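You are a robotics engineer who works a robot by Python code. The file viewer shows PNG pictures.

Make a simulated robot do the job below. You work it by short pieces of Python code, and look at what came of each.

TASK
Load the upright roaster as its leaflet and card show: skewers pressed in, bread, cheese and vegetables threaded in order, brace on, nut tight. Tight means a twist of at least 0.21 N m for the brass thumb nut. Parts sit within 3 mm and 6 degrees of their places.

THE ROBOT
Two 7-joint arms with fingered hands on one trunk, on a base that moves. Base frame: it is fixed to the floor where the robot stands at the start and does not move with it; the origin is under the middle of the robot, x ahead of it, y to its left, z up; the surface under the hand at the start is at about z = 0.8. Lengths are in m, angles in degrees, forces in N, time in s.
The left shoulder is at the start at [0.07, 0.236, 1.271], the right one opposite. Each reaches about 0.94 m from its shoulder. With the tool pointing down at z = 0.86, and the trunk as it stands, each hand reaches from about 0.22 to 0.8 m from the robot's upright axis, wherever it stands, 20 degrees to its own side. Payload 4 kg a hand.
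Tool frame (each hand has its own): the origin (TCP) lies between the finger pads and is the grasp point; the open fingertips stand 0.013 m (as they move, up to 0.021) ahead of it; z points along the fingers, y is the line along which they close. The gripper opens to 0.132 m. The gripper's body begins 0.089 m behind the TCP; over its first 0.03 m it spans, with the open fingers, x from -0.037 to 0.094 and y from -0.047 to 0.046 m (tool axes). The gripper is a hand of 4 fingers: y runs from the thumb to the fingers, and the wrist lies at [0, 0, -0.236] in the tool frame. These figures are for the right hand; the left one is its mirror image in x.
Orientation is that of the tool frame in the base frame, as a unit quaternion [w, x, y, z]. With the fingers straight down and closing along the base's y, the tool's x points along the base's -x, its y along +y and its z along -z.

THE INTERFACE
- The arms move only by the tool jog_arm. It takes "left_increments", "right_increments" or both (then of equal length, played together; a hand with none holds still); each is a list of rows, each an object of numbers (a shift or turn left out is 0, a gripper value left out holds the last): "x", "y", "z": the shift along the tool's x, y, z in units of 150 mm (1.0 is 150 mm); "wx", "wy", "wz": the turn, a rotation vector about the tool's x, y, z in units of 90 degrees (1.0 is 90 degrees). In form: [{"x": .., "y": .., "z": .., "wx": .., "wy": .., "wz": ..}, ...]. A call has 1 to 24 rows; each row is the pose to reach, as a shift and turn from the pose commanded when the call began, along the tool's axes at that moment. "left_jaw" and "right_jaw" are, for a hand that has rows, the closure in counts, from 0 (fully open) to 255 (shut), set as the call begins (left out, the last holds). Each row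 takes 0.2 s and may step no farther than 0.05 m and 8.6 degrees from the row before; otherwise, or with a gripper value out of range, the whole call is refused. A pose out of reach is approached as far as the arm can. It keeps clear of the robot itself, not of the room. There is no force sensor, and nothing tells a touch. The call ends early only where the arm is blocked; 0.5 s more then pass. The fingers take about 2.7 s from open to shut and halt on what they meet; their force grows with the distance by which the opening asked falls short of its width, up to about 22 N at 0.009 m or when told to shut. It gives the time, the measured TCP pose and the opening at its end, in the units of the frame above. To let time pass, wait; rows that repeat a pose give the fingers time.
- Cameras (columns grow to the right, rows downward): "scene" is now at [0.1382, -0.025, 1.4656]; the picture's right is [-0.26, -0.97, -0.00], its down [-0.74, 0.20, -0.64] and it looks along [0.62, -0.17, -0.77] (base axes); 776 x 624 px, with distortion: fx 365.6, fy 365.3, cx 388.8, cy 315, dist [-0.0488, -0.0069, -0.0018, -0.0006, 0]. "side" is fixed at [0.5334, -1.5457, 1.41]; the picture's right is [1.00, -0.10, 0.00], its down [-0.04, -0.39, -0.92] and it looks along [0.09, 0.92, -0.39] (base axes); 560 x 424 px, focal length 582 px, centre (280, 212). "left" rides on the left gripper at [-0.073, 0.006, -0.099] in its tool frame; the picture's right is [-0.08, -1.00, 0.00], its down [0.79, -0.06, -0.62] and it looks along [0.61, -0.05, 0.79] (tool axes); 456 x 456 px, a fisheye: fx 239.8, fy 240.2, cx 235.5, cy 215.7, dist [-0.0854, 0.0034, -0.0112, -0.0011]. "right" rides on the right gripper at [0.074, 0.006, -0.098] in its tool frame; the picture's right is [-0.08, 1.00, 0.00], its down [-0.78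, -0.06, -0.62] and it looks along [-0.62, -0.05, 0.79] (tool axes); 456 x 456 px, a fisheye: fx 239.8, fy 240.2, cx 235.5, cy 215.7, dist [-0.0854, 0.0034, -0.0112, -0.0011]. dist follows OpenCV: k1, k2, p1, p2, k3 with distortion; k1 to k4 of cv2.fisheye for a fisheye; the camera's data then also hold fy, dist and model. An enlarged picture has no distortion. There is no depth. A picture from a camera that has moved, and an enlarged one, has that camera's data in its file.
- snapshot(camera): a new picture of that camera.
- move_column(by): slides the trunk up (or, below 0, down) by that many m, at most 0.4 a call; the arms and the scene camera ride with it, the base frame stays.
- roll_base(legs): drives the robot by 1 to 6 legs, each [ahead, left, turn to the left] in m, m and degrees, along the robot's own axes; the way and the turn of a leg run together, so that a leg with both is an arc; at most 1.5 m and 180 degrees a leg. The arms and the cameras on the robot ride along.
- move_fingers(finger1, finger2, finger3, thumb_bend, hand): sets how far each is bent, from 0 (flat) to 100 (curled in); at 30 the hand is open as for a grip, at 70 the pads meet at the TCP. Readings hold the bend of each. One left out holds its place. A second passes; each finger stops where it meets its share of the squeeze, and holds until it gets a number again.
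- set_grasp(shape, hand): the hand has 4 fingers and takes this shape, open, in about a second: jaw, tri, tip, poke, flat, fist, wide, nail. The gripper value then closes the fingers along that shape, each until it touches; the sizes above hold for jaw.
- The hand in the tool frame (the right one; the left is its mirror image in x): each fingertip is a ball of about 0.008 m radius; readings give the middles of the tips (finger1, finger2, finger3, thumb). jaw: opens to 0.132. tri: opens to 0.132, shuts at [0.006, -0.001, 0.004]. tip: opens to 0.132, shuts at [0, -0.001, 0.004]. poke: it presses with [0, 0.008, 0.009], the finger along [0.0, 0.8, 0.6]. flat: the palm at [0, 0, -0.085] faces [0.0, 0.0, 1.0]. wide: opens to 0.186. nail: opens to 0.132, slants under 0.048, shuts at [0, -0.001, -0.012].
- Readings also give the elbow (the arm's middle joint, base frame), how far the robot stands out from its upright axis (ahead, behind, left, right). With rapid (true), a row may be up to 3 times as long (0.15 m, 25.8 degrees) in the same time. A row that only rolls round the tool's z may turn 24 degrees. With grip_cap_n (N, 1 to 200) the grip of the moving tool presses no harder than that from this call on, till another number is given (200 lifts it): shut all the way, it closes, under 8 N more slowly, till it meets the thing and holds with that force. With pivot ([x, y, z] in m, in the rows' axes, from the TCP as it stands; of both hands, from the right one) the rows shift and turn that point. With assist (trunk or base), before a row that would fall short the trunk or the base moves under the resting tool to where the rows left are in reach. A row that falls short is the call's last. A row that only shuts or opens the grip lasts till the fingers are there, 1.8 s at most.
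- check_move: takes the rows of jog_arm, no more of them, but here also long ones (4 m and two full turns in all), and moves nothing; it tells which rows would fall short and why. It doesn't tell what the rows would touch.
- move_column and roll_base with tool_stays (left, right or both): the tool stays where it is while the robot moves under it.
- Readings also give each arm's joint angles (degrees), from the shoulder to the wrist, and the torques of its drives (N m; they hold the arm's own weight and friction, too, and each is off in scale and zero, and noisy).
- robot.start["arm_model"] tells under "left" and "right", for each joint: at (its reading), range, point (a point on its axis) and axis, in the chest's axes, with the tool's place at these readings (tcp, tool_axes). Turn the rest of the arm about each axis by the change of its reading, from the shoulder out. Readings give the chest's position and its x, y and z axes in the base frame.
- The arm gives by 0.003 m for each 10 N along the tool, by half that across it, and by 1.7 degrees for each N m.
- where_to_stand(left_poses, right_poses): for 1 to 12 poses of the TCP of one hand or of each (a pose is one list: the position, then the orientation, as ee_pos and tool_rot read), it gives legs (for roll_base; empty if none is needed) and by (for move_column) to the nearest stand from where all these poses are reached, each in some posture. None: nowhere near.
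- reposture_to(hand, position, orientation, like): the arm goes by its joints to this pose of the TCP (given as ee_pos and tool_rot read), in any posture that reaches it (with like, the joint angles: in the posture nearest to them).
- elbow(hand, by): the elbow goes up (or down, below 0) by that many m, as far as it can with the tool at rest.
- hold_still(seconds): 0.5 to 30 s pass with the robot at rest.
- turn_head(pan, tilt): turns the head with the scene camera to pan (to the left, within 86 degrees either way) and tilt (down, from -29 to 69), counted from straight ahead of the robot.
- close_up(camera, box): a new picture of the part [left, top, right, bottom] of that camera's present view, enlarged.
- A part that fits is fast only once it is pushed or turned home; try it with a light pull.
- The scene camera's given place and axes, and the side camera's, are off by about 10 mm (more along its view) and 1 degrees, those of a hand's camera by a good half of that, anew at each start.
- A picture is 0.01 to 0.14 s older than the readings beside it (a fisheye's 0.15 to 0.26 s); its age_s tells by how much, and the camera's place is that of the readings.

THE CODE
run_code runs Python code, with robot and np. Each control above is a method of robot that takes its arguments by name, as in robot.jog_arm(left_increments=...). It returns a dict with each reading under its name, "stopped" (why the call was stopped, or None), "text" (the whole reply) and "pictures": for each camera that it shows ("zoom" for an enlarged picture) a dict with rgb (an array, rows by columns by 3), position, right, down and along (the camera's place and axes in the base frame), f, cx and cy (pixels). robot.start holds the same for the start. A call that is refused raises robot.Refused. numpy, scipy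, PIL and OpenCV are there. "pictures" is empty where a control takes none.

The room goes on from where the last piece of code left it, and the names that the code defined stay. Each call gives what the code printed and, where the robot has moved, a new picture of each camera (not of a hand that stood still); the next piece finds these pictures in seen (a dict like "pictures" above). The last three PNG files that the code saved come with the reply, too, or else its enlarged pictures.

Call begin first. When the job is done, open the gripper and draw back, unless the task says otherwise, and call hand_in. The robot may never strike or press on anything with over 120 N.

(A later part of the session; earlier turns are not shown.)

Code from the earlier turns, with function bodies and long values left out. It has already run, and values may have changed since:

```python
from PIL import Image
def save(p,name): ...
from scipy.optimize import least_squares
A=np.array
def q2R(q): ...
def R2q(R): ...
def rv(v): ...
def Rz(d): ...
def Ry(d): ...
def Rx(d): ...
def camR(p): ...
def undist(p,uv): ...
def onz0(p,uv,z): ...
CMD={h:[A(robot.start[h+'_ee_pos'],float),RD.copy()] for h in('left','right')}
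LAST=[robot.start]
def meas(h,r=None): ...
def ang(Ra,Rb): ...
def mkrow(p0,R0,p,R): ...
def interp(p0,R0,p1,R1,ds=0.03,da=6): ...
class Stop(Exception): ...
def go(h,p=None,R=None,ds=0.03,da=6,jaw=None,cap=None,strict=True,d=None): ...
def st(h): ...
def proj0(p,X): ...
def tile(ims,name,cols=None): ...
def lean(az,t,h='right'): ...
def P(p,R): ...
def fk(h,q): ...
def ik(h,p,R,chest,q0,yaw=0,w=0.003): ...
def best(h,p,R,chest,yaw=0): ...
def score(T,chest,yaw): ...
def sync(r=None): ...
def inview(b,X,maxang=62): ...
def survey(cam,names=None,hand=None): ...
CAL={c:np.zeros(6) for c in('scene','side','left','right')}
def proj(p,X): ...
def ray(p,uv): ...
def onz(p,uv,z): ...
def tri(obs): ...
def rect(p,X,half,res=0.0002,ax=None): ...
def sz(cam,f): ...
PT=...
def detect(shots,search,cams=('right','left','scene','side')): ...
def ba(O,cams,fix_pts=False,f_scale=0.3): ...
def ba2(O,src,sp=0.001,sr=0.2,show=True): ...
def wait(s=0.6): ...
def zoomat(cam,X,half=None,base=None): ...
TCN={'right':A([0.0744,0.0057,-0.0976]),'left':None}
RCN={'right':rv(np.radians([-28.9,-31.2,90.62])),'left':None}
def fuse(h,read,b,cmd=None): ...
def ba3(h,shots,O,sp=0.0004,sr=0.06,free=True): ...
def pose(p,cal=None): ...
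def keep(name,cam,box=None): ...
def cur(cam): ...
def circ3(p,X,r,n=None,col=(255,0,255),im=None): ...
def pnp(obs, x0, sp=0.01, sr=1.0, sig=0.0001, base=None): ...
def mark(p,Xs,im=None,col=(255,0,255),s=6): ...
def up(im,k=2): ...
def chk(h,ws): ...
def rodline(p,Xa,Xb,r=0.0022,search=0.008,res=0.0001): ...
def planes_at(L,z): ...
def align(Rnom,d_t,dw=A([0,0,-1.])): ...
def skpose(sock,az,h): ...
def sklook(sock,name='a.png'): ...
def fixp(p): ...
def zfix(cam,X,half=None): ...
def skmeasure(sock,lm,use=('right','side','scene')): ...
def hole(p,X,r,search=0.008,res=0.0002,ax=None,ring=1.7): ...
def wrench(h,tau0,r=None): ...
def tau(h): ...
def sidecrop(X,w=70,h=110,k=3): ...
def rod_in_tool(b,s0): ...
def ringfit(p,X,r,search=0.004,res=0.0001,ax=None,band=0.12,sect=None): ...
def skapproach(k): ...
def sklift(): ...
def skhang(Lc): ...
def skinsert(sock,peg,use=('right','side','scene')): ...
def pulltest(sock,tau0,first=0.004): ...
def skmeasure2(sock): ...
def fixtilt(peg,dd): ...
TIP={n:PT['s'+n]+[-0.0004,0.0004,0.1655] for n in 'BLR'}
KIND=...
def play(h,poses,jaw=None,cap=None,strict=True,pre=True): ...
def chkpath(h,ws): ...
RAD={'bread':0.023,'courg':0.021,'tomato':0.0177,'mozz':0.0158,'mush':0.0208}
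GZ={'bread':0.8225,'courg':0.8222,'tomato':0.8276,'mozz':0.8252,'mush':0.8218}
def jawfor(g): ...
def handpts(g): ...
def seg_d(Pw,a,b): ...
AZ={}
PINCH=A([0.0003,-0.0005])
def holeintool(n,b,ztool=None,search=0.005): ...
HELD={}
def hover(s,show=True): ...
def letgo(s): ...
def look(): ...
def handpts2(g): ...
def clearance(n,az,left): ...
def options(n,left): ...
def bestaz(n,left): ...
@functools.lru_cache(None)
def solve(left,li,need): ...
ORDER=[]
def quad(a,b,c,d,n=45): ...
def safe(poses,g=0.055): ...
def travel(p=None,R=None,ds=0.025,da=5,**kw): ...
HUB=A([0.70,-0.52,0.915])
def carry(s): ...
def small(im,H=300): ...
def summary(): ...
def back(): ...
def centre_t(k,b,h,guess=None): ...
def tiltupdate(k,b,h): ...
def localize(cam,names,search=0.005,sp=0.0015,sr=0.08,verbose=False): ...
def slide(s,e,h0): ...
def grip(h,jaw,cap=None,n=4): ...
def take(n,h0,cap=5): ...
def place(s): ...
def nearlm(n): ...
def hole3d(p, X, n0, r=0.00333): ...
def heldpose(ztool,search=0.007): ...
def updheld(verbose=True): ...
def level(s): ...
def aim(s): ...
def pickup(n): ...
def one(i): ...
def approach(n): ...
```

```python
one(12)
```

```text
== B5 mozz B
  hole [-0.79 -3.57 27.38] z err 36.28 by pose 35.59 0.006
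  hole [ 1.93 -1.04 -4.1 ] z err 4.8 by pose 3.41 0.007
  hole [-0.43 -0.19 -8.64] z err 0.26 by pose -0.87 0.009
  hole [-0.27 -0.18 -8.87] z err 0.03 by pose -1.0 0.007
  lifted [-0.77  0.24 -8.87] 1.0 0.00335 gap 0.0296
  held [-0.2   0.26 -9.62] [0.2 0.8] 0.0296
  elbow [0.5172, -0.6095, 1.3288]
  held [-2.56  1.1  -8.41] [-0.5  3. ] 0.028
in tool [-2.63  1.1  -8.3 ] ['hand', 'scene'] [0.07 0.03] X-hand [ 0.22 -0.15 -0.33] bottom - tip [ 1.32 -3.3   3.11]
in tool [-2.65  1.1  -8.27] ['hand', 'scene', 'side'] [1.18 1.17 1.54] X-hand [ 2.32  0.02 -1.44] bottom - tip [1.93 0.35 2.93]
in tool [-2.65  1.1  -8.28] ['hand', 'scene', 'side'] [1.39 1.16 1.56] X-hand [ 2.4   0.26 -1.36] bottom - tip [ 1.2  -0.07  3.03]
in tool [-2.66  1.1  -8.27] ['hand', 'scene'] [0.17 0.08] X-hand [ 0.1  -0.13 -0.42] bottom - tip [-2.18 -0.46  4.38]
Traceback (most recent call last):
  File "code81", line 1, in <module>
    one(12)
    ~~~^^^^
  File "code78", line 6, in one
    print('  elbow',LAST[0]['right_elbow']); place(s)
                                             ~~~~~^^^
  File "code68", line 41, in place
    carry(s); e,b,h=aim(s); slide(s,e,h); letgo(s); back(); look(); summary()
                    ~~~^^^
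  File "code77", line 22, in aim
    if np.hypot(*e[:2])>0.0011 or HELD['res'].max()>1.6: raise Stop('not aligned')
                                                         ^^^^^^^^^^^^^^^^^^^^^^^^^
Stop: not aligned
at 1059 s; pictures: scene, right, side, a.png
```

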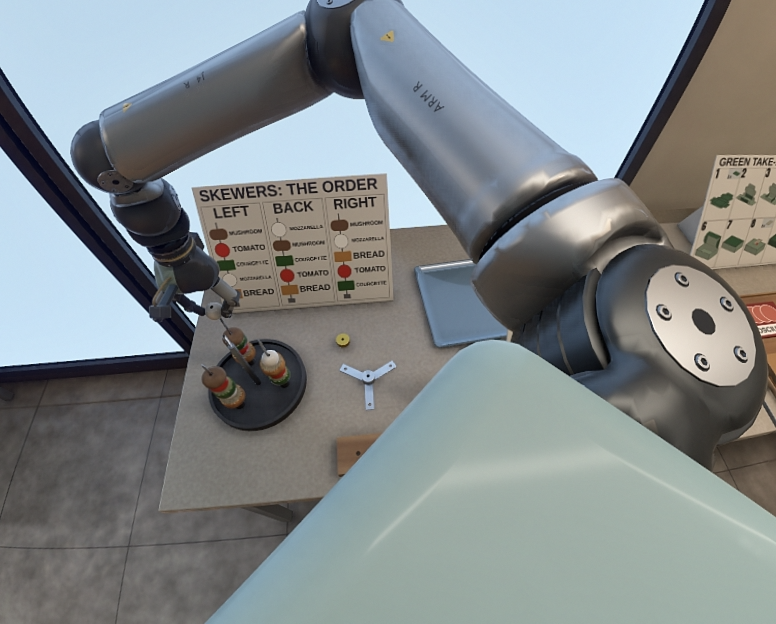

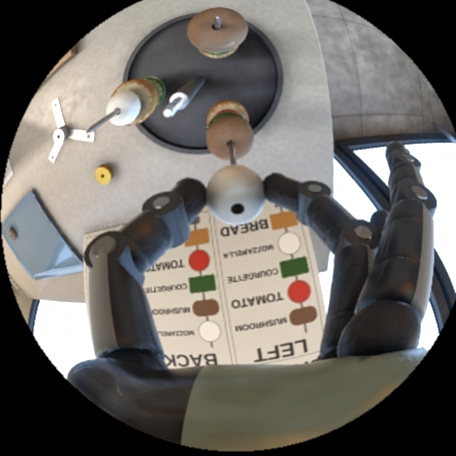

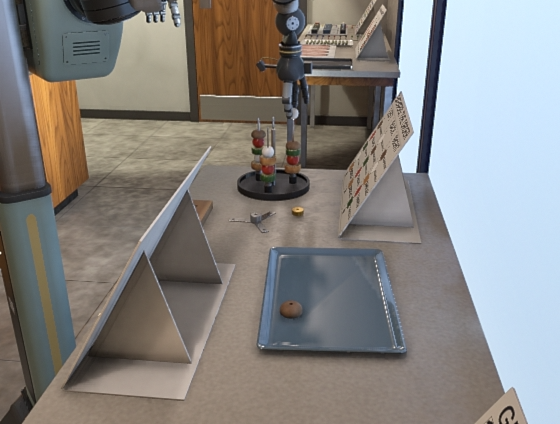

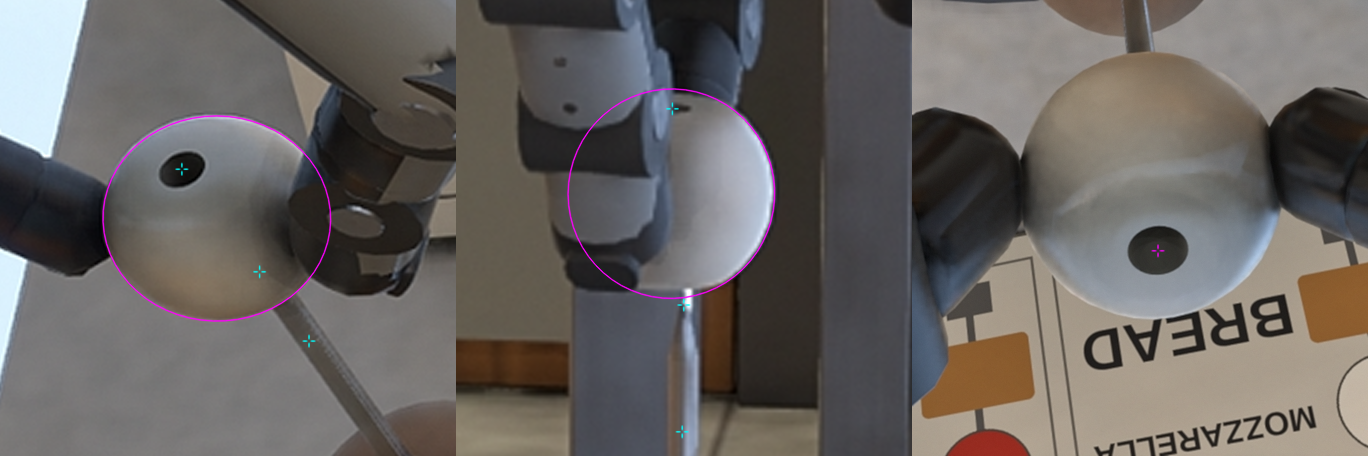

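```python
import inspect
_hole=hole
def hover2(s,show=True):
    global hole
    def hh(p,*a,**k):
        if p['cam']=='side' and s!='R': raise ValueError
        return _hole(p,*a,**k)
    hole=hh
    try: return _hover(s,show)
    finally: hole=_hole
_hover=hover; hover=hover2
s='B'; e,b,h=aim(s); slide(s,e,h); letgo(s); back(); look(); summary()
```

```text
held [-2.58  1.1  -8.39] [-0.5  3. ] 0.028
in tool [-2.65  1.1  -8.28] ['hand', 'scene'] [0.14 0.07] X-hand [ 0.04 -0.08 -0.3 ] bottom - tip [-2.25 -0.47  4.42]
in tool [-2.65  1.1  -8.28] ['hand', 'scene'] [0.17 0.08] X-hand [ 0.   -0.07 -0.29] bottom - tip [-0.55  0.47  4.48]
in tool [-2.65  1.1  -8.28] ['hand', 'scene'] [0.39 0.16] X-hand [-0.26  0.   -0.3 ] bottom - tip [-0.4  -0.44  3.45]
  slide 0.005 [ 0.1 -0.1 -0.6] [ 0.1 -0. ] 0.028
  slide 0.011 [ 1.  -0.6 -0.3] [ 0.1 -0. ] 0.028
  slide 0.0343 [ 0.8  0.2 -0.4] [0. 0.] 0.028
  slide 0.0592 [ 0.4  1.  -0.7] [0. 0.] 0.028
at 1082 s; pictures: scene, right, side, s.png
```

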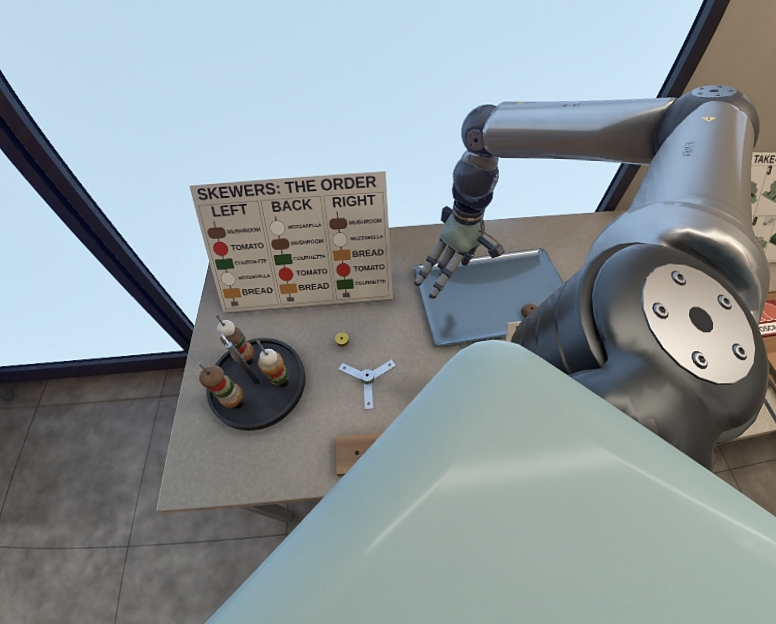

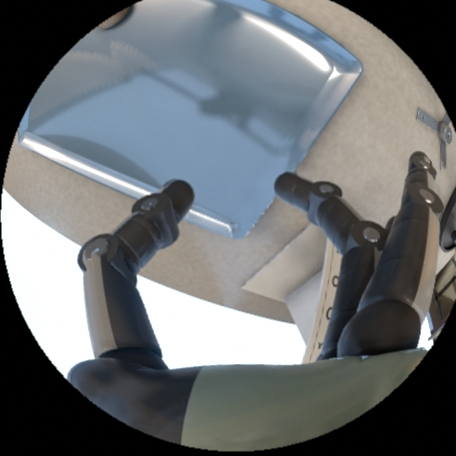

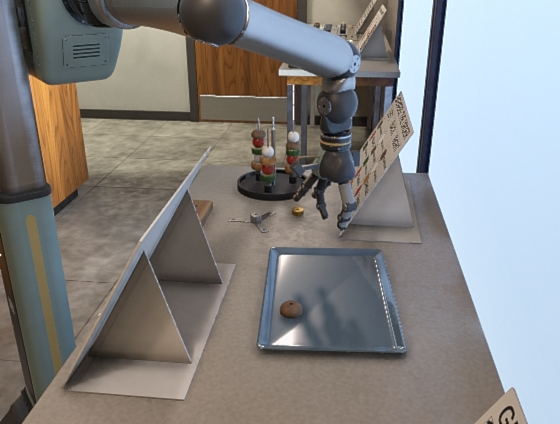

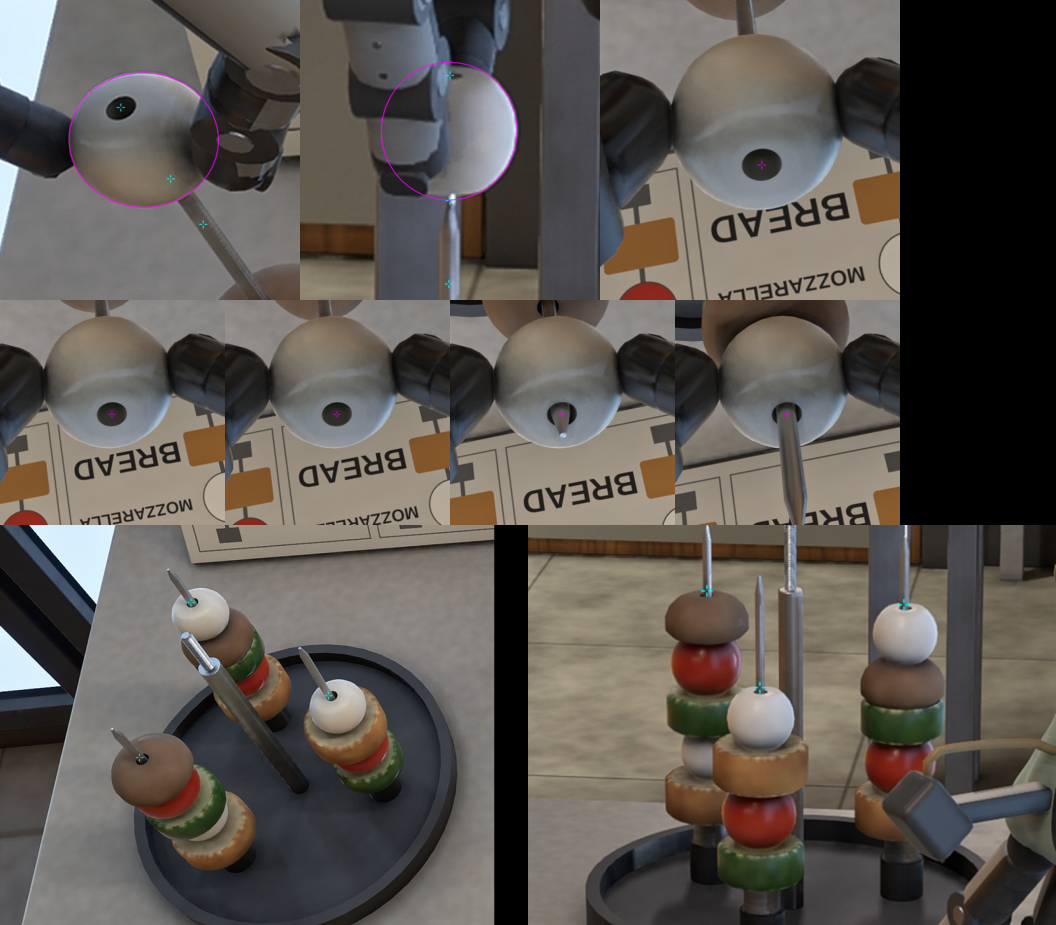

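```python
one(13)
```

```text
== F4 mush R
  hole [-0.83 -0.93 28.66] z err 35.26 by pose 35.6 0.004
  hole [ 0.59 -0.04 -1.98] z err 4.62 by pose 4.37 0.004
  hole [-0.32 -0.2  -6.87] z err -0.27 by pose -0.54 0.004
  hole [ 0.08 -0.85 -6.87] z err -0.27 by pose -0.28 0.004
  lifted [ 0.1  -0.56 -6.87] 1.72 0.00332 gap 0.0372
  held [ 0.23 -0.58 -7.02] [-0.3 -0.4] 0.0372
  elbow [0.3769, -0.6704, 1.3354]
  held [-0.03 -0.65 -6.65] [-0.2 -0.2] 0.0367
in tool [-0.05 -0.63 -6.65] ['hand', 'scene', 'side'] [0.82 0.24 0.2 ] X-hand [ 0.37  0.32 -2.07] bottom - tip [-0.78 -0.35  2.72]
in tool [-0.08 -1.15 -6.75] ['hand', 'scene', 'side'] [0.43 0.09 0.16] X-hand [ 0.22  0.52 -1.55] bottom - tip [-0.07  0.46  5.12]
  slide 0.005 [-0.3  1.6 -1. ] [-0.  -0.2] 0.0375
  slide 0.011 [ 0.5  1.9 -1.8] [-0.  -0.2] 0.0375
  slide 0.028 [ 1.2  1.1 -0.8] [0. 0.] 0.0375
  slide 0.0529 [1.5 1.6 1.3] [0. 0.] 0.032
at 1133 s; pictures: scene, right, side, s.png
```

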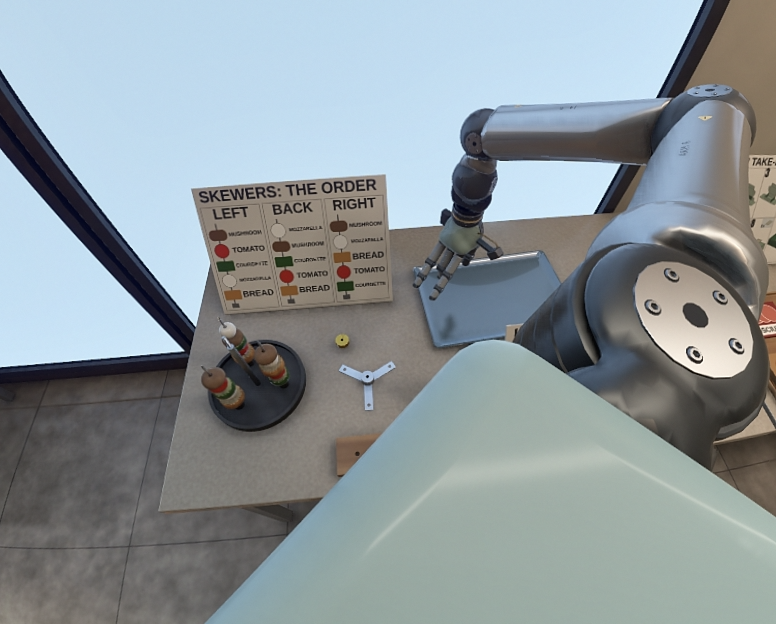

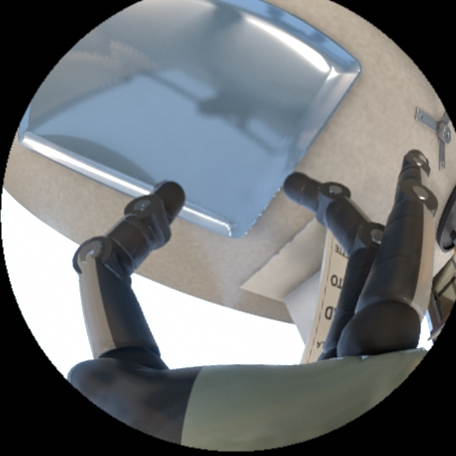

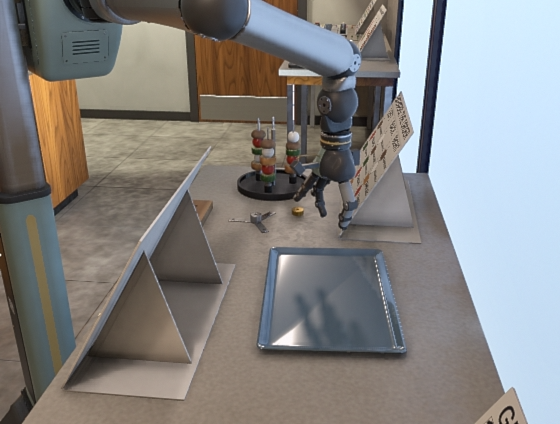

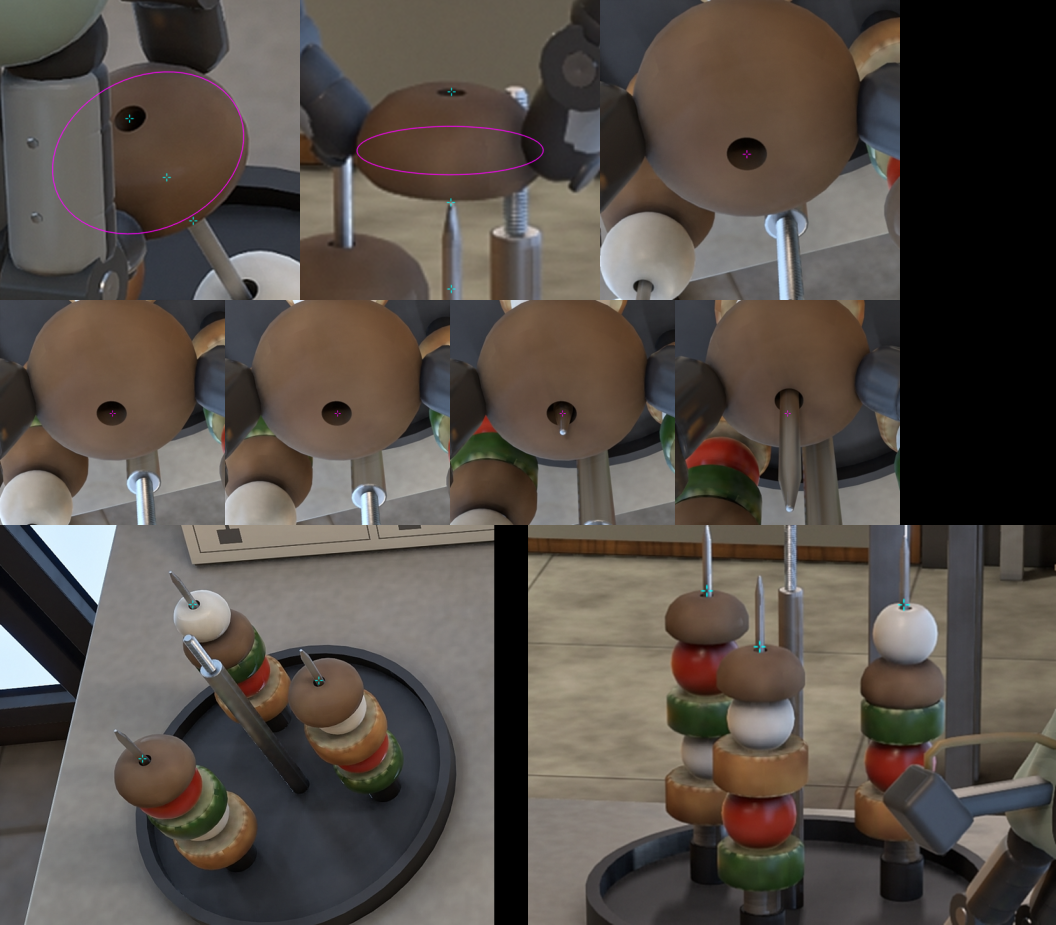

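```python
travel([0.67,-0.30,0.92],lean(235,0),jaw=jawfor(0.04),cap=200); travel([0.60,-0.215,0.90],lean(257,0)); wait(); st('right')
b=localize('right',['nut','hub'],verbose=True); bs=localize('scene',['nut','hub'],verbose=True); cur('side')
zS=zfix('scene',PT['hub']); zD=zoomat('side',PT['hub']); ims=[]; ARM=[]
for a in(47,167,287):
    g=PT['hub']+0.0577*A([np.cos(np.radians(a)),np.sin(np.radians(a)),0]); g[2]=0.808
    z=zfix('right',g,38); h1=ringfit(z,g,0.0037,search=0.006,band=0.2); h2=ringfit(zS,g,0.0037,search=0.006,band=0.2)
    X,e=tri([(z,h1['uv']),(zS,h2['uv'])]); d=X-PT['hub']; print(X,e,round(h1['r'],5),round(h2['r'],5),np.hypot(*d[:2]).round(4),np.degrees(np.arctan2(d[1],d[0])).round(2)); ims+=[h1['vis'],h2['vis']]; ARM.append(X)
z=zfix('right',PT['hub'],38); h=ringfit(z,PT['hub'],0.013,search=0.002,band=0.15); print('hub',h['X'],h['r']); ims.append(h['vis'])
hh=hole(z,PT['hub'],0.0036,0.003,res=0.0001); print(hh['X'],hh['r'],hh['rms'])
tile([small(i,200) for i in ims],'a.png'); tile([z,small(up(zD['rgb'][120:330,130:430],3),456)],'b.png')
```

```text
right t 1137.0 meas [ 0.5987 -0.2153  0.8979] err mm [-1.3 -0.3 -2.1] deg [-0.18 -0.14  0.02] gap 0.038 q [86.9, 59.1, -115.6, 124.0, -67.0, -17.0, 15.0] elb [0.6266, -0.4705, 1.3245] tau [13.49, 1.4, 3.98, 2.47, -0.41, 0.08, 0.27]
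no landmarks for right
no landmarks for scene
[ 0.6337 -0.1728  0.8054] [0.44 0.44] 0.00347 0.00355 0.0578 45.6
[ 0.5379 -0.2007  0.8046] [0.45 0.45] 0.0035 0.00355 0.057 166.42
[ 0.6105 -0.2699  0.804 ] [0.38 0.38] 0.00342 0.00355 0.0584 -72.87
hub [ 0.5943 -0.2142  0.822 ] 0.013760879255127407
[ 0.5943 -0.2143  0.822 ] 0.003712443718555089 0.05161680265143076
at 1137 s; pictures: scene, right, side, a.png, b.png
```

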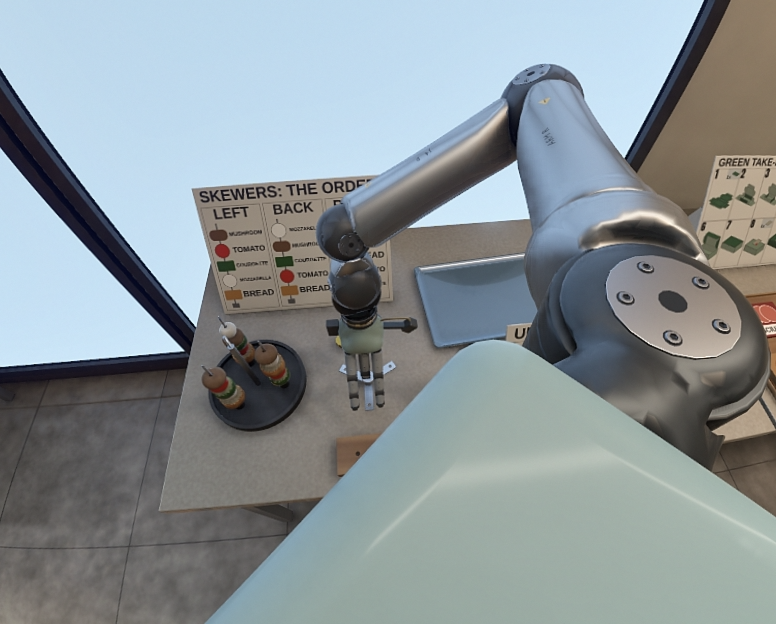

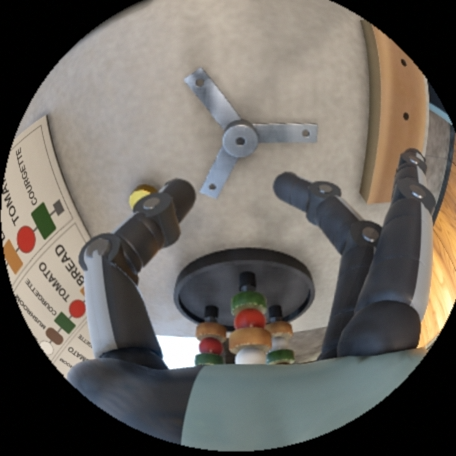

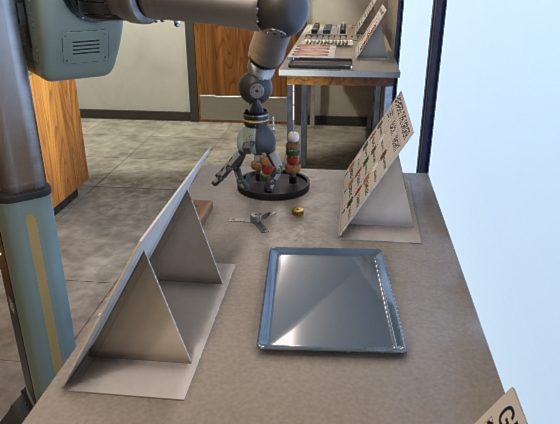

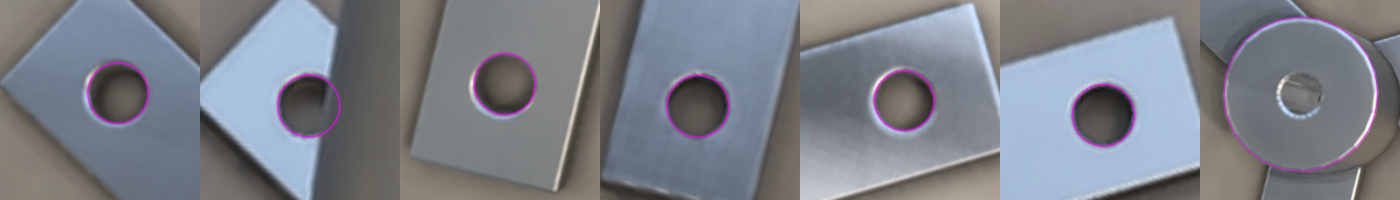

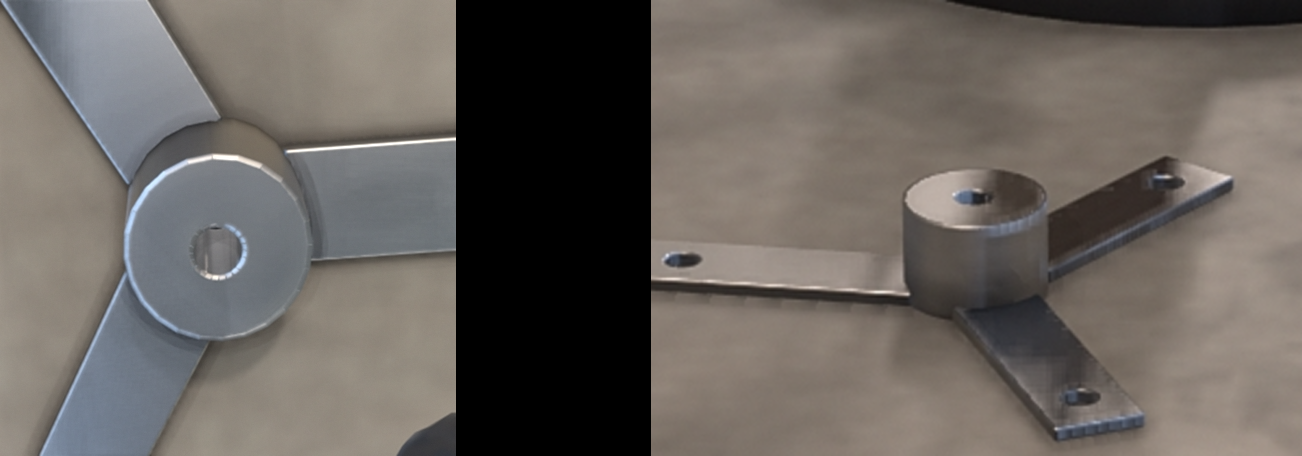

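```python
ARMZ=0.8052; RBp=lean(256.4,0)
def bracefit(b,top_t,yaw_t,fix=False):
    # hub top ring and arm holes, in the tool frame; plane: the tool's xy through top_t
    Z=(lambda X:zfix('right',X,38)) if fix else (lambda X:zoomat('right',X,38))
    ax=(b['tR'][:,1],-b['tR'][:,0]); W=lambda t:b['tp']+b['tR']@t; T=lambda X:b['tR'].T@(X-b['tp'])
    z=Z(W(top_t)); h=ringfit(z,W(top_t),0.0137,search=0.004,band=0.05,ax=ax); out={'hub':T(h['X']),'r':h['r'],'vis':[h['vis']],'arm':{}}
    for k in range(3):
        a=np.radians(yaw_t+120*k); g=out['hub']+[0.0577*np.cos(a),0.0577*np.sin(a),0.0168]
        if not inview(b,W(g)): continue
        z=Z(W(g)); h=ringfit(z,W(g),0.0035,search=0.003,band=0.18,ax=ax); out['vis'].append(h['vis'])
        if h['rms']<0.1 and 0.0032<h['r']<0.0039: out['arm'][k]=T(h['X'])
    return out
go('right',[0.5938,-0.2142,0.86],RBp,ds=0.012); wait()
for it,dz in enumerate([0.005,0,0,0]):
    b=cur('right'); f=bracefit(b,b['tR'].T@(PT['hub']-b['tp']),90); zerr=b['tp'][2]-0.8203
    print((f['hub']*1000).round(2),round(f['r'],5),'zerr',round(zerr*1000,2),{k:(np.degrees(np.arctan2(*(v-f['hub'])[1::-1])).round(2),np.linalg.norm((v-f['hub'])[:2]).round(4)) for k,v in f['arm'].items()})
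    d=b['tR']@np.r_[f['hub'][:2]-PINCH,0]; d[2]=dz-zerr
    if it>=2 and np.abs(d).max()<0.0005 or it==3: break
    go('right',d=d,ds=0.007); wait()
f0=f; r=grip('right',jawfor(0.0276-0.012),cap=12,n=7); print(r['right_finger_gap'],r['right_fingertips'])
go('right',d=[0,0,0.010],ds=0.0025); r=wait(1.0); b=cur('right'); f=bracefit(b,f0['hub'],90)
print((f['hub']*1000).round(2),round(f['r'],5),r['right_finger_gap'],{k:((v*1000).round(2),(f0['arm'].get(k,v*0)*1000).round(2)) for k,v in f['arm'].items()})
tile([small(i,200) for i in f0['vis']+f['vis']],'a.png',4); Image.fromarray(sidecrop(PT['hub']+[0,0,0.005],200,90,2)).save('b.png')
```

```text
[-2.07 -0.01 37.26] 0.01386 zerr 38.97 {0: (np.float64(90.3), np.float64(0.0581)), 1: (np.float64(-149.83), np.float64(0.0582)), 2: (np.float64(-29.78), np.float64(0.0581))}
[ 1.44 -0.52  3.59] 0.01365 zerr 5.3 {0: (np.float64(90.31), np.float64(0.0581)), 1: (np.float64(-149.96), np.float64(0.0577)), 2: (np.float64(-29.6), np.float64(0.0576))}
[-0.26 -1.01 -1.85] 0.01343 zerr -0.14 {0: (np.float64(89.96), np.float64(0.0579)), 1: (np.float64(-149.76), np.float64(0.0575)), 2: (np.float64(-29.55), np.float64(0.0579))}
[ 0.68 -0.51 -1.65] 0.01349 zerr 0.06 {0: (np.float64(89.91), np.float64(0.0581)), 1: (np.float64(-149.74), np.float64(0.0576)), 2: (np.float64(-29.52), np.float64(0.0581))}
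0.0231 [[0.0228, 0.0889, -0.0018], [0.0004, 0.019, 0.0058], [-0.0236, 0.0806, 0.0025], [0.0005, -0.0212, 0.004]]
[ 1.44 -0.07 -1.65] 0.01367 0.0231 {0: (array([ 3.3 , 58.03, 15.15]), array([ 0.77, 57.62, 15.15])), 1: (array([-49.73, -28.21,  15.15]), array([-49.1 , -29.56,  15.15])), 2: (array([ 51.52, -30.49,  15.15]), array([ 51.28, -29.16,  15.15]))}
at 1148 s; pictures: scene, right, side, a.png, b.png
```

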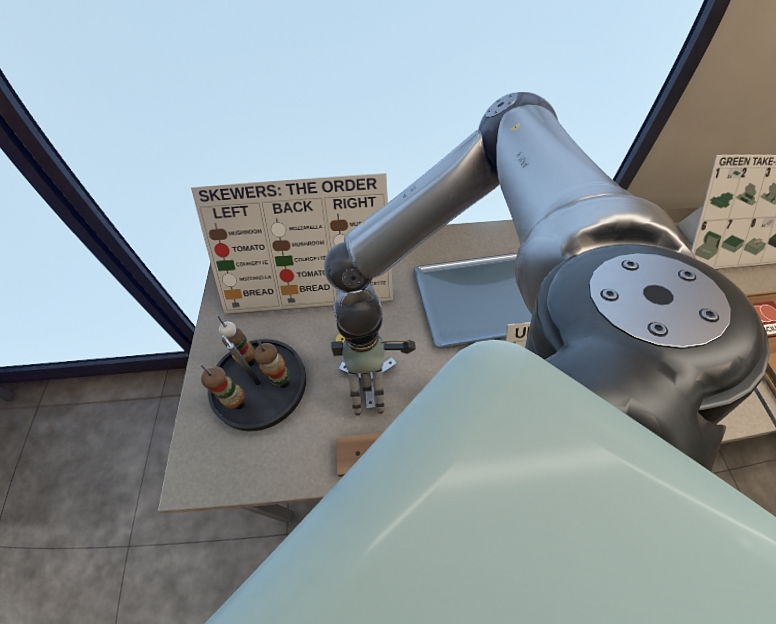

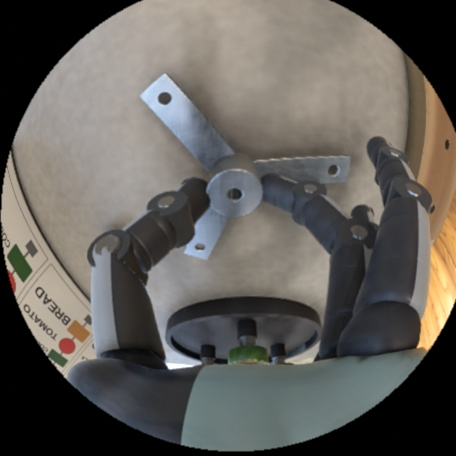

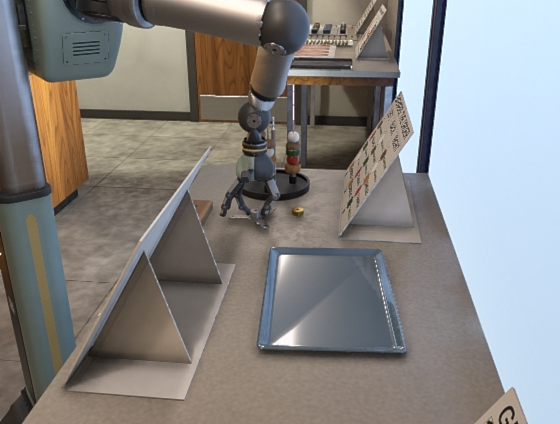

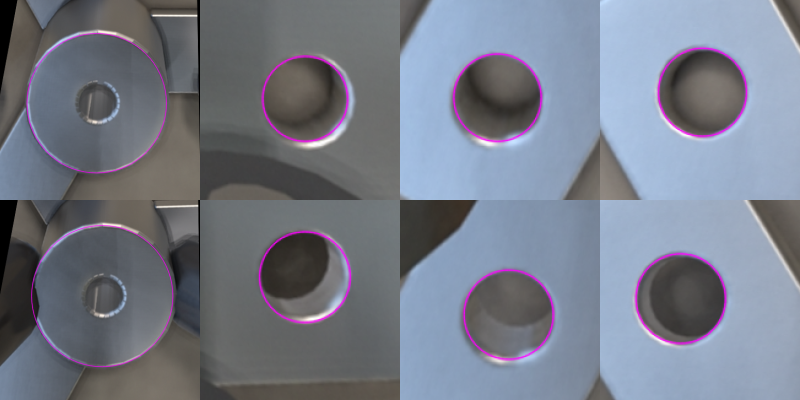

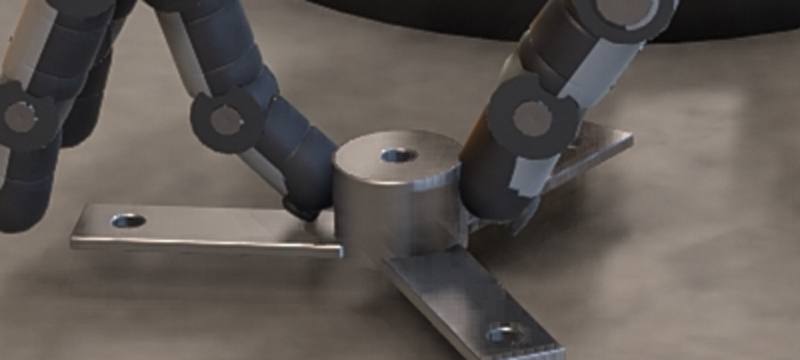

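```python
OT=TCN['right']+RCN['right']@CAL['right'][:3]
BM={k:A([0.0578*np.cos(np.radians(120*k)),0.0578*np.sin(np.radians(120*k)),0.0168]) for k in range(3)}
def bracepose(f):
    obs=[(np.zeros(3),f['hub'],0.5)]+[(BM[k],v,1) for k,v in f['arm'].items()]
    def g(x):
        R=rv(x[3:])@Rz(90); return np.r_[np.concatenate([w*np.cross(x[:3]+R@m-OT,(v-OT)/np.linalg.norm(v-OT)) for m,v,w in obs])*1e4,x[3:5]/np.radians(3),(x[2]+0.0017)/0.002]
    s=least_squares(g,np.r_[f['hub'],0,0,0],x_scale=0.001); x=s.x
    print('  brace',(x[:3]*1000).round(2),'rot',np.degrees(x[3:]).round(2),'res',(np.abs(s.fun[:-3]).max()/10).round(2),list(f['arm'])); return x[:3],rv(x[3:])@Rz(90)
bracepose(f0); BT,BR=bracepose(f)
def updbrace(b,fix=False):
    global BT,BR
    f=bracefit(b,BT,np.degrees(np.arctan2(BR[1,0],BR[0,0])),fix); 
    if len(f['arm'])>=2: BT,BR=bracepose(f)
    else: print('  too few holes',list(f['arm']))
    return f
POST=A([0.6559,0.0167,1.0073])
def bracetarget(hbot):
    # brace frame in the world: z down, arm 0 toward the left skewer; hbot: height of its underside
    a=np.radians(130.9); X=A([np.cos(a),np.sin(a),0]); Z=A([0,0,-1.]); Rw=np.stack([X,np.cross(Z,X),Z],1)
    R=Rw@BR.T; return A([POST[0],POST[1],hbot+0.0195])-R@BT,R
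go('right',d=[0,0,0.06],ds=0.012); travel([0.62,-0.21,1.05],lean(221,0),ds=0.02,da=3); wait(); f=updbrace(cur('right'))
p,R=bracetarget(1.0073+0.02); print(p); go('right',p,R,ds=0.02,da=3); p,R=bracetarget(1.0073+0.006); go('right',p,R,ds=0.005); wait()
b=localize('right',['nut'],verbose=True); f=updbrace(b,True); st('right')
localize('scene',['nut'],verbose=True); cur('side'); zS=zfix('scene',POST); zD=zoomat('side',POST)
Wb=lambda m:b['tp']+b['tR']@(BT+BR@m)
pts=[Wb(np.zeros(3))]+[Wb(BM[k]) for k in range(3)]
print([((q-t)*1000).round(1) for q,t in zip(pts,[POST,TIP['L'],TIP['B'],TIP['R']])])
tile([mark(zS,[POST]+list(TIP.values()),im=mark(zS,pts),col=(0,255,255))],'a.png'); Image.fromarray(up(mark(zD,[POST]+list(TIP.values()),im=mark(zD,pts),col=(0,255,255))[110:320,100:460],3)).save('b.png')
```

```text
brace [ 1.14 -0.34 -2.05] rot [0.04 0.1  0.23] res 0.08 [0, 1, 2]
  brace [ 2.3   0.07 -2.77] rot [ 0.47  0.02 -1.31] res 0.06 [0, 1, 2]
  brace [ 2.27  0.33 -2.53] rot [ 1.04  0.01 -1.17] res 0.01 [0, 1, 2]
[0.6578 0.0179 1.0443]
right fix mm [-0.42 -0.53  0.14] [-0.01  0.01 -0.01] {'nut': 0.0}
  brace [ 2.4   0.36 -2.49] rot [ 1.32  0.05 -1.31] res 0.01 [0, 1, 2]
right t 1158.4 meas [0.6583 0.0167 1.0277] err mm [ 0.5 -1.2 -2.6] deg [ 0.17 -0.32 -0.32] gap 0.0232 q [106.9, 22.7, -116.4, 96.4, -67.7, 13.3, 63.4] elb [0.6417, -0.2582, 1.4355] tau [21.52, 0.43, 5.37, -0.74, -0.34, 0.06, 0.3]
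scene fix mm [-0.16  0.34 -0.11] [0.01 0.01 0.01] {'nut': 0.0}
[array([-0.5, -1. , 24.2]), array([-0.4, -0.9, 18.2]), array([-0.4, -1.1, 19. ]), array([-0.5, -1.1, 18.6])]
at 1158 s; pictures: scene, right, side, a.png, b.png
```

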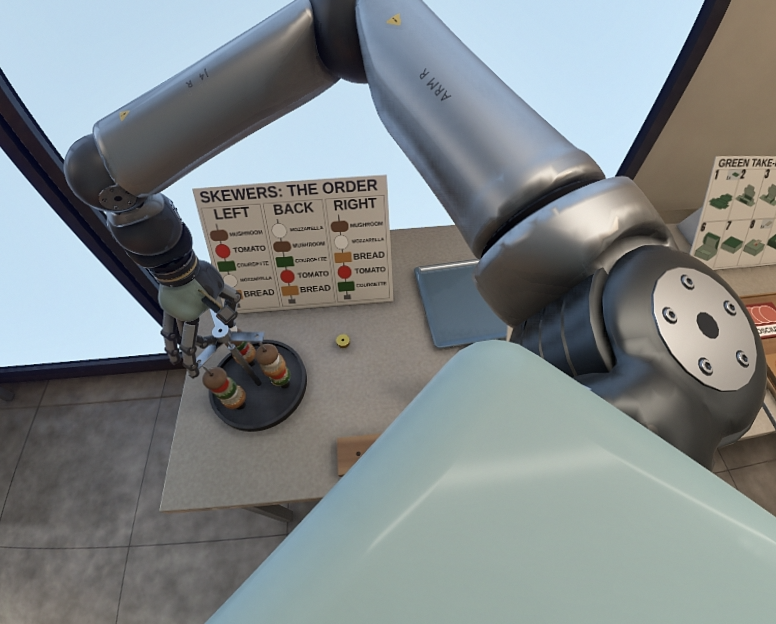

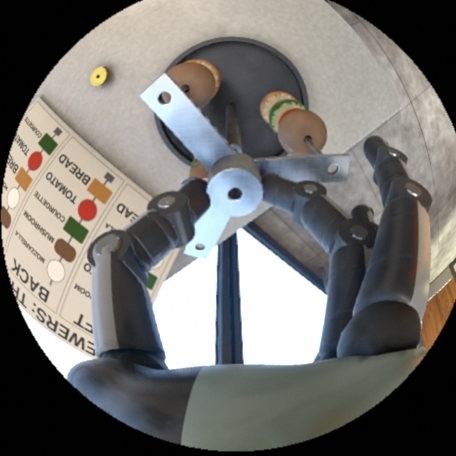

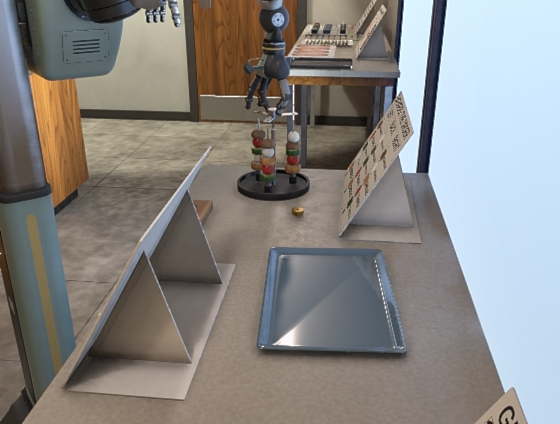

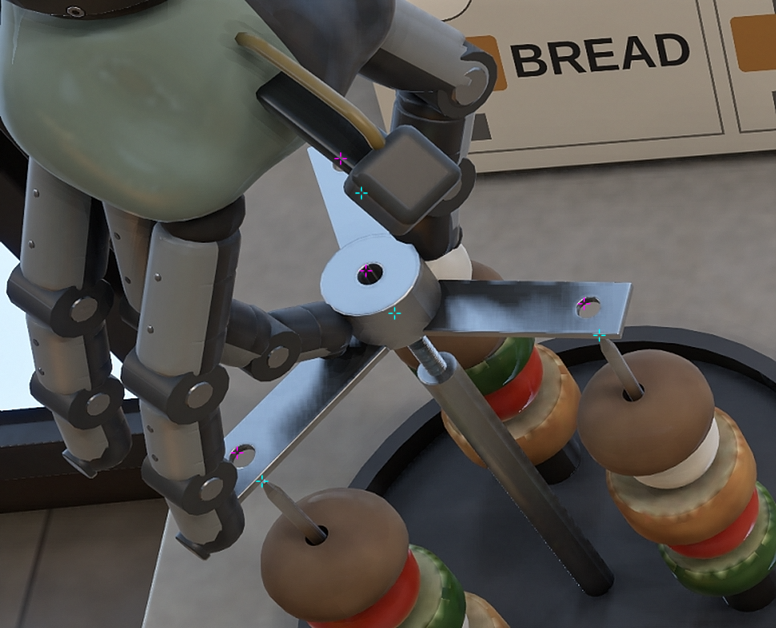

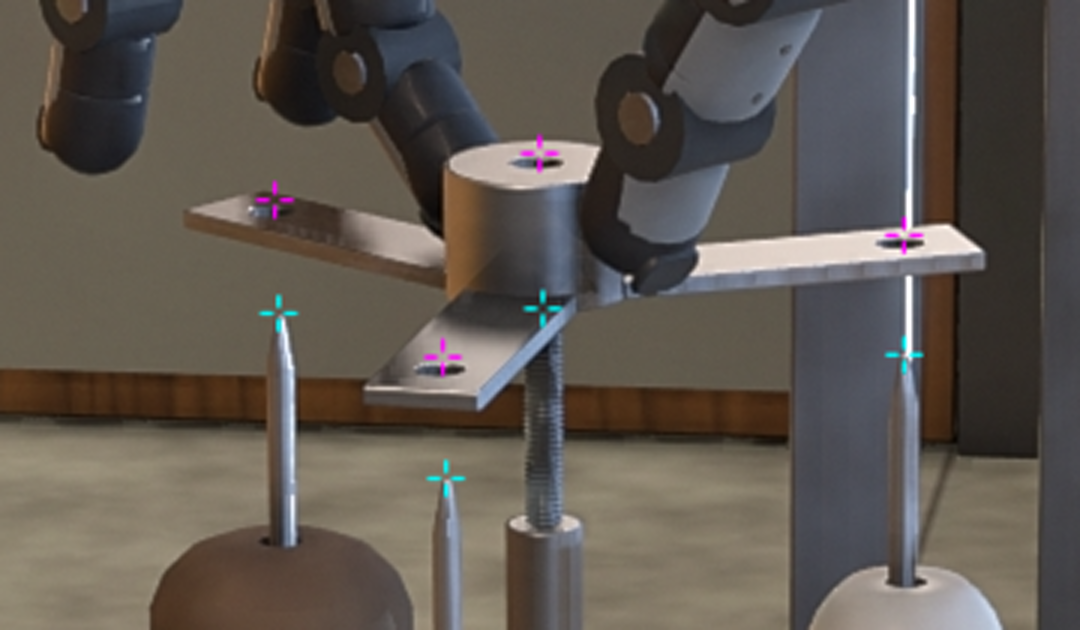

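```python
def bracecheck(show=True):
    b=localize('right',['nut']); f=updbrace(b,True); localize('scene',['nut']); cur('side'); zS=zfix('scene',POST); zD=zoomat('side',POST)
    Wb=lambda m:b['tp']+b['tR']@(BT+BR@m); out=[]; vis=[]
    for nm,m,t,r_ in(('hub',np.zeros(3),POST,0.0037),('R',BM[2],TIP['R'],0.0035),('L',BM[0],TIP['L'],0.0035)):
        g=Wb(m)-[0,0,0.0014]; h1=ringfit(zS,g,r_,search=0.0025,band=0.15); 
        X=h1['X']; vis.append(h1['vis'])
        h2=hole(zD,g,r_,0.005,ring=1.5); vis.append(h2['vis']); X,e=tri([(zS,h1['uv']),(zD,h2['uv'])])
        print(nm,'fixed cams',((X-t)*1000).round(2),e,'hand',((Wb(m)-t)*1000).round(2)); out.append(X-t)
    if show: tile([small(v,150) for v in vis],'a.png')
    return out,b,zS,zD
out,b,zS,zD=bracecheck()
```

```text
brace [ 2.4   0.37 -2.51] rot [ 1.34  0.07 -1.3 ] res 0.0 [0, 1, 2]
hub fixed cams [-0.93 -1.59 22.8 ] [0.15 0.15] hand [-0.51 -0.99 24.2 ]
R fixed cams [-0.78 -1.77 16.76] [0.2 0.2] hand [-0.49 -1.12 18.63]
L fixed cams [ 1.15 -0.84 15.41] [1.04 1.04] hand [-0.42 -0.89 18.17]
at 1158 s; pictures: a.png
```

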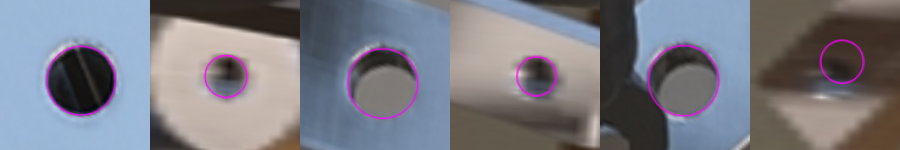

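```python
go('right',d=[0.0008,0.0013,-0.0012],ds=0.002); wait(); out,b,zS,zD=bracecheck(False)
hand=(b['tp']+b['tR']@BT-POST)[:2]; e=0.6*out[0][:2]+0.4*hand; hb=out[0][2]-0.0195; print('offset',e*1000,'underside above stud',hb*1000)
if np.hypot(*e)<0.0009:
    z0=CMD['right'][0][2]-hb; go('right',d=[-0.7*e[0],-0.7*e[1],-0.0005]); wait(); tau0=tau('right'); ims=[]; BT0=BT.copy()
    for dz in [0.001,0.003,0.006,0.009]:
        p=CMD['right'][0].copy(); p[2]=z0-dz; go('right',p,ds=0.001); r=wait(); F,M=wrench('right',tau0); print(dz,F.round(1),r['right_finger_gap']); updbrace(cur('right'))
        ims.append(sidecrop(POST+[0,0,0.0],150,70,2))
        if F[2]>2.5 or np.abs(BT-BT0).max()>0.0015: break
    tile(ims,'b.png',2)
```

```text
brace [ 2.41  0.35 -2.48] rot [ 1.29  0.03 -1.32] res 0.01 [0, 1, 2]
hub fixed cams [-0.31 -0.31 21.62] [0.1 0.1] hand [ 0.41  0.29 22.69]
R fixed cams [-0.15 -0.52 15.59] [0.16 0.16] hand [ 0.42  0.18 17.07]
L fixed cams [ 1.81  0.5  14.16] [1. 1.] hand [ 0.51  0.42 16.69]
offset [-0.0208 -0.072 ] underside above stud 2.1238145798492987
0.001 [ 0.2 -0.1 -0.2] 0.0234
  brace [ 2.31  0.05 -2.78] rot [ 0.76  0.3  -1.19] res 0.03 [0, 1, 2]
0.003 [ 0.7  0.7 -0.3] 0.0234
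  brace [ 2.41  0.2  -2.79] rot [ 1.13 -0.26 -1.24] res 0.04 [0, 1, 2]
0.006 [-0.3 -0.3 -0.4] 0.0235
  brace [ 2.45  0.15 -2.8 ] rot [ 1.02  0.18 -1.17] res 0.03 [0, 1, 2]
0.009 [-0.4 -0.3 -0.6] 0.0238
  brace [ 2.49  0.12 -2.79] rot [ 0.98  0.12 -1.13] res 0.04 [0, 1, 2]
at 1166 s; pictures: scene, right, side, b.png
```

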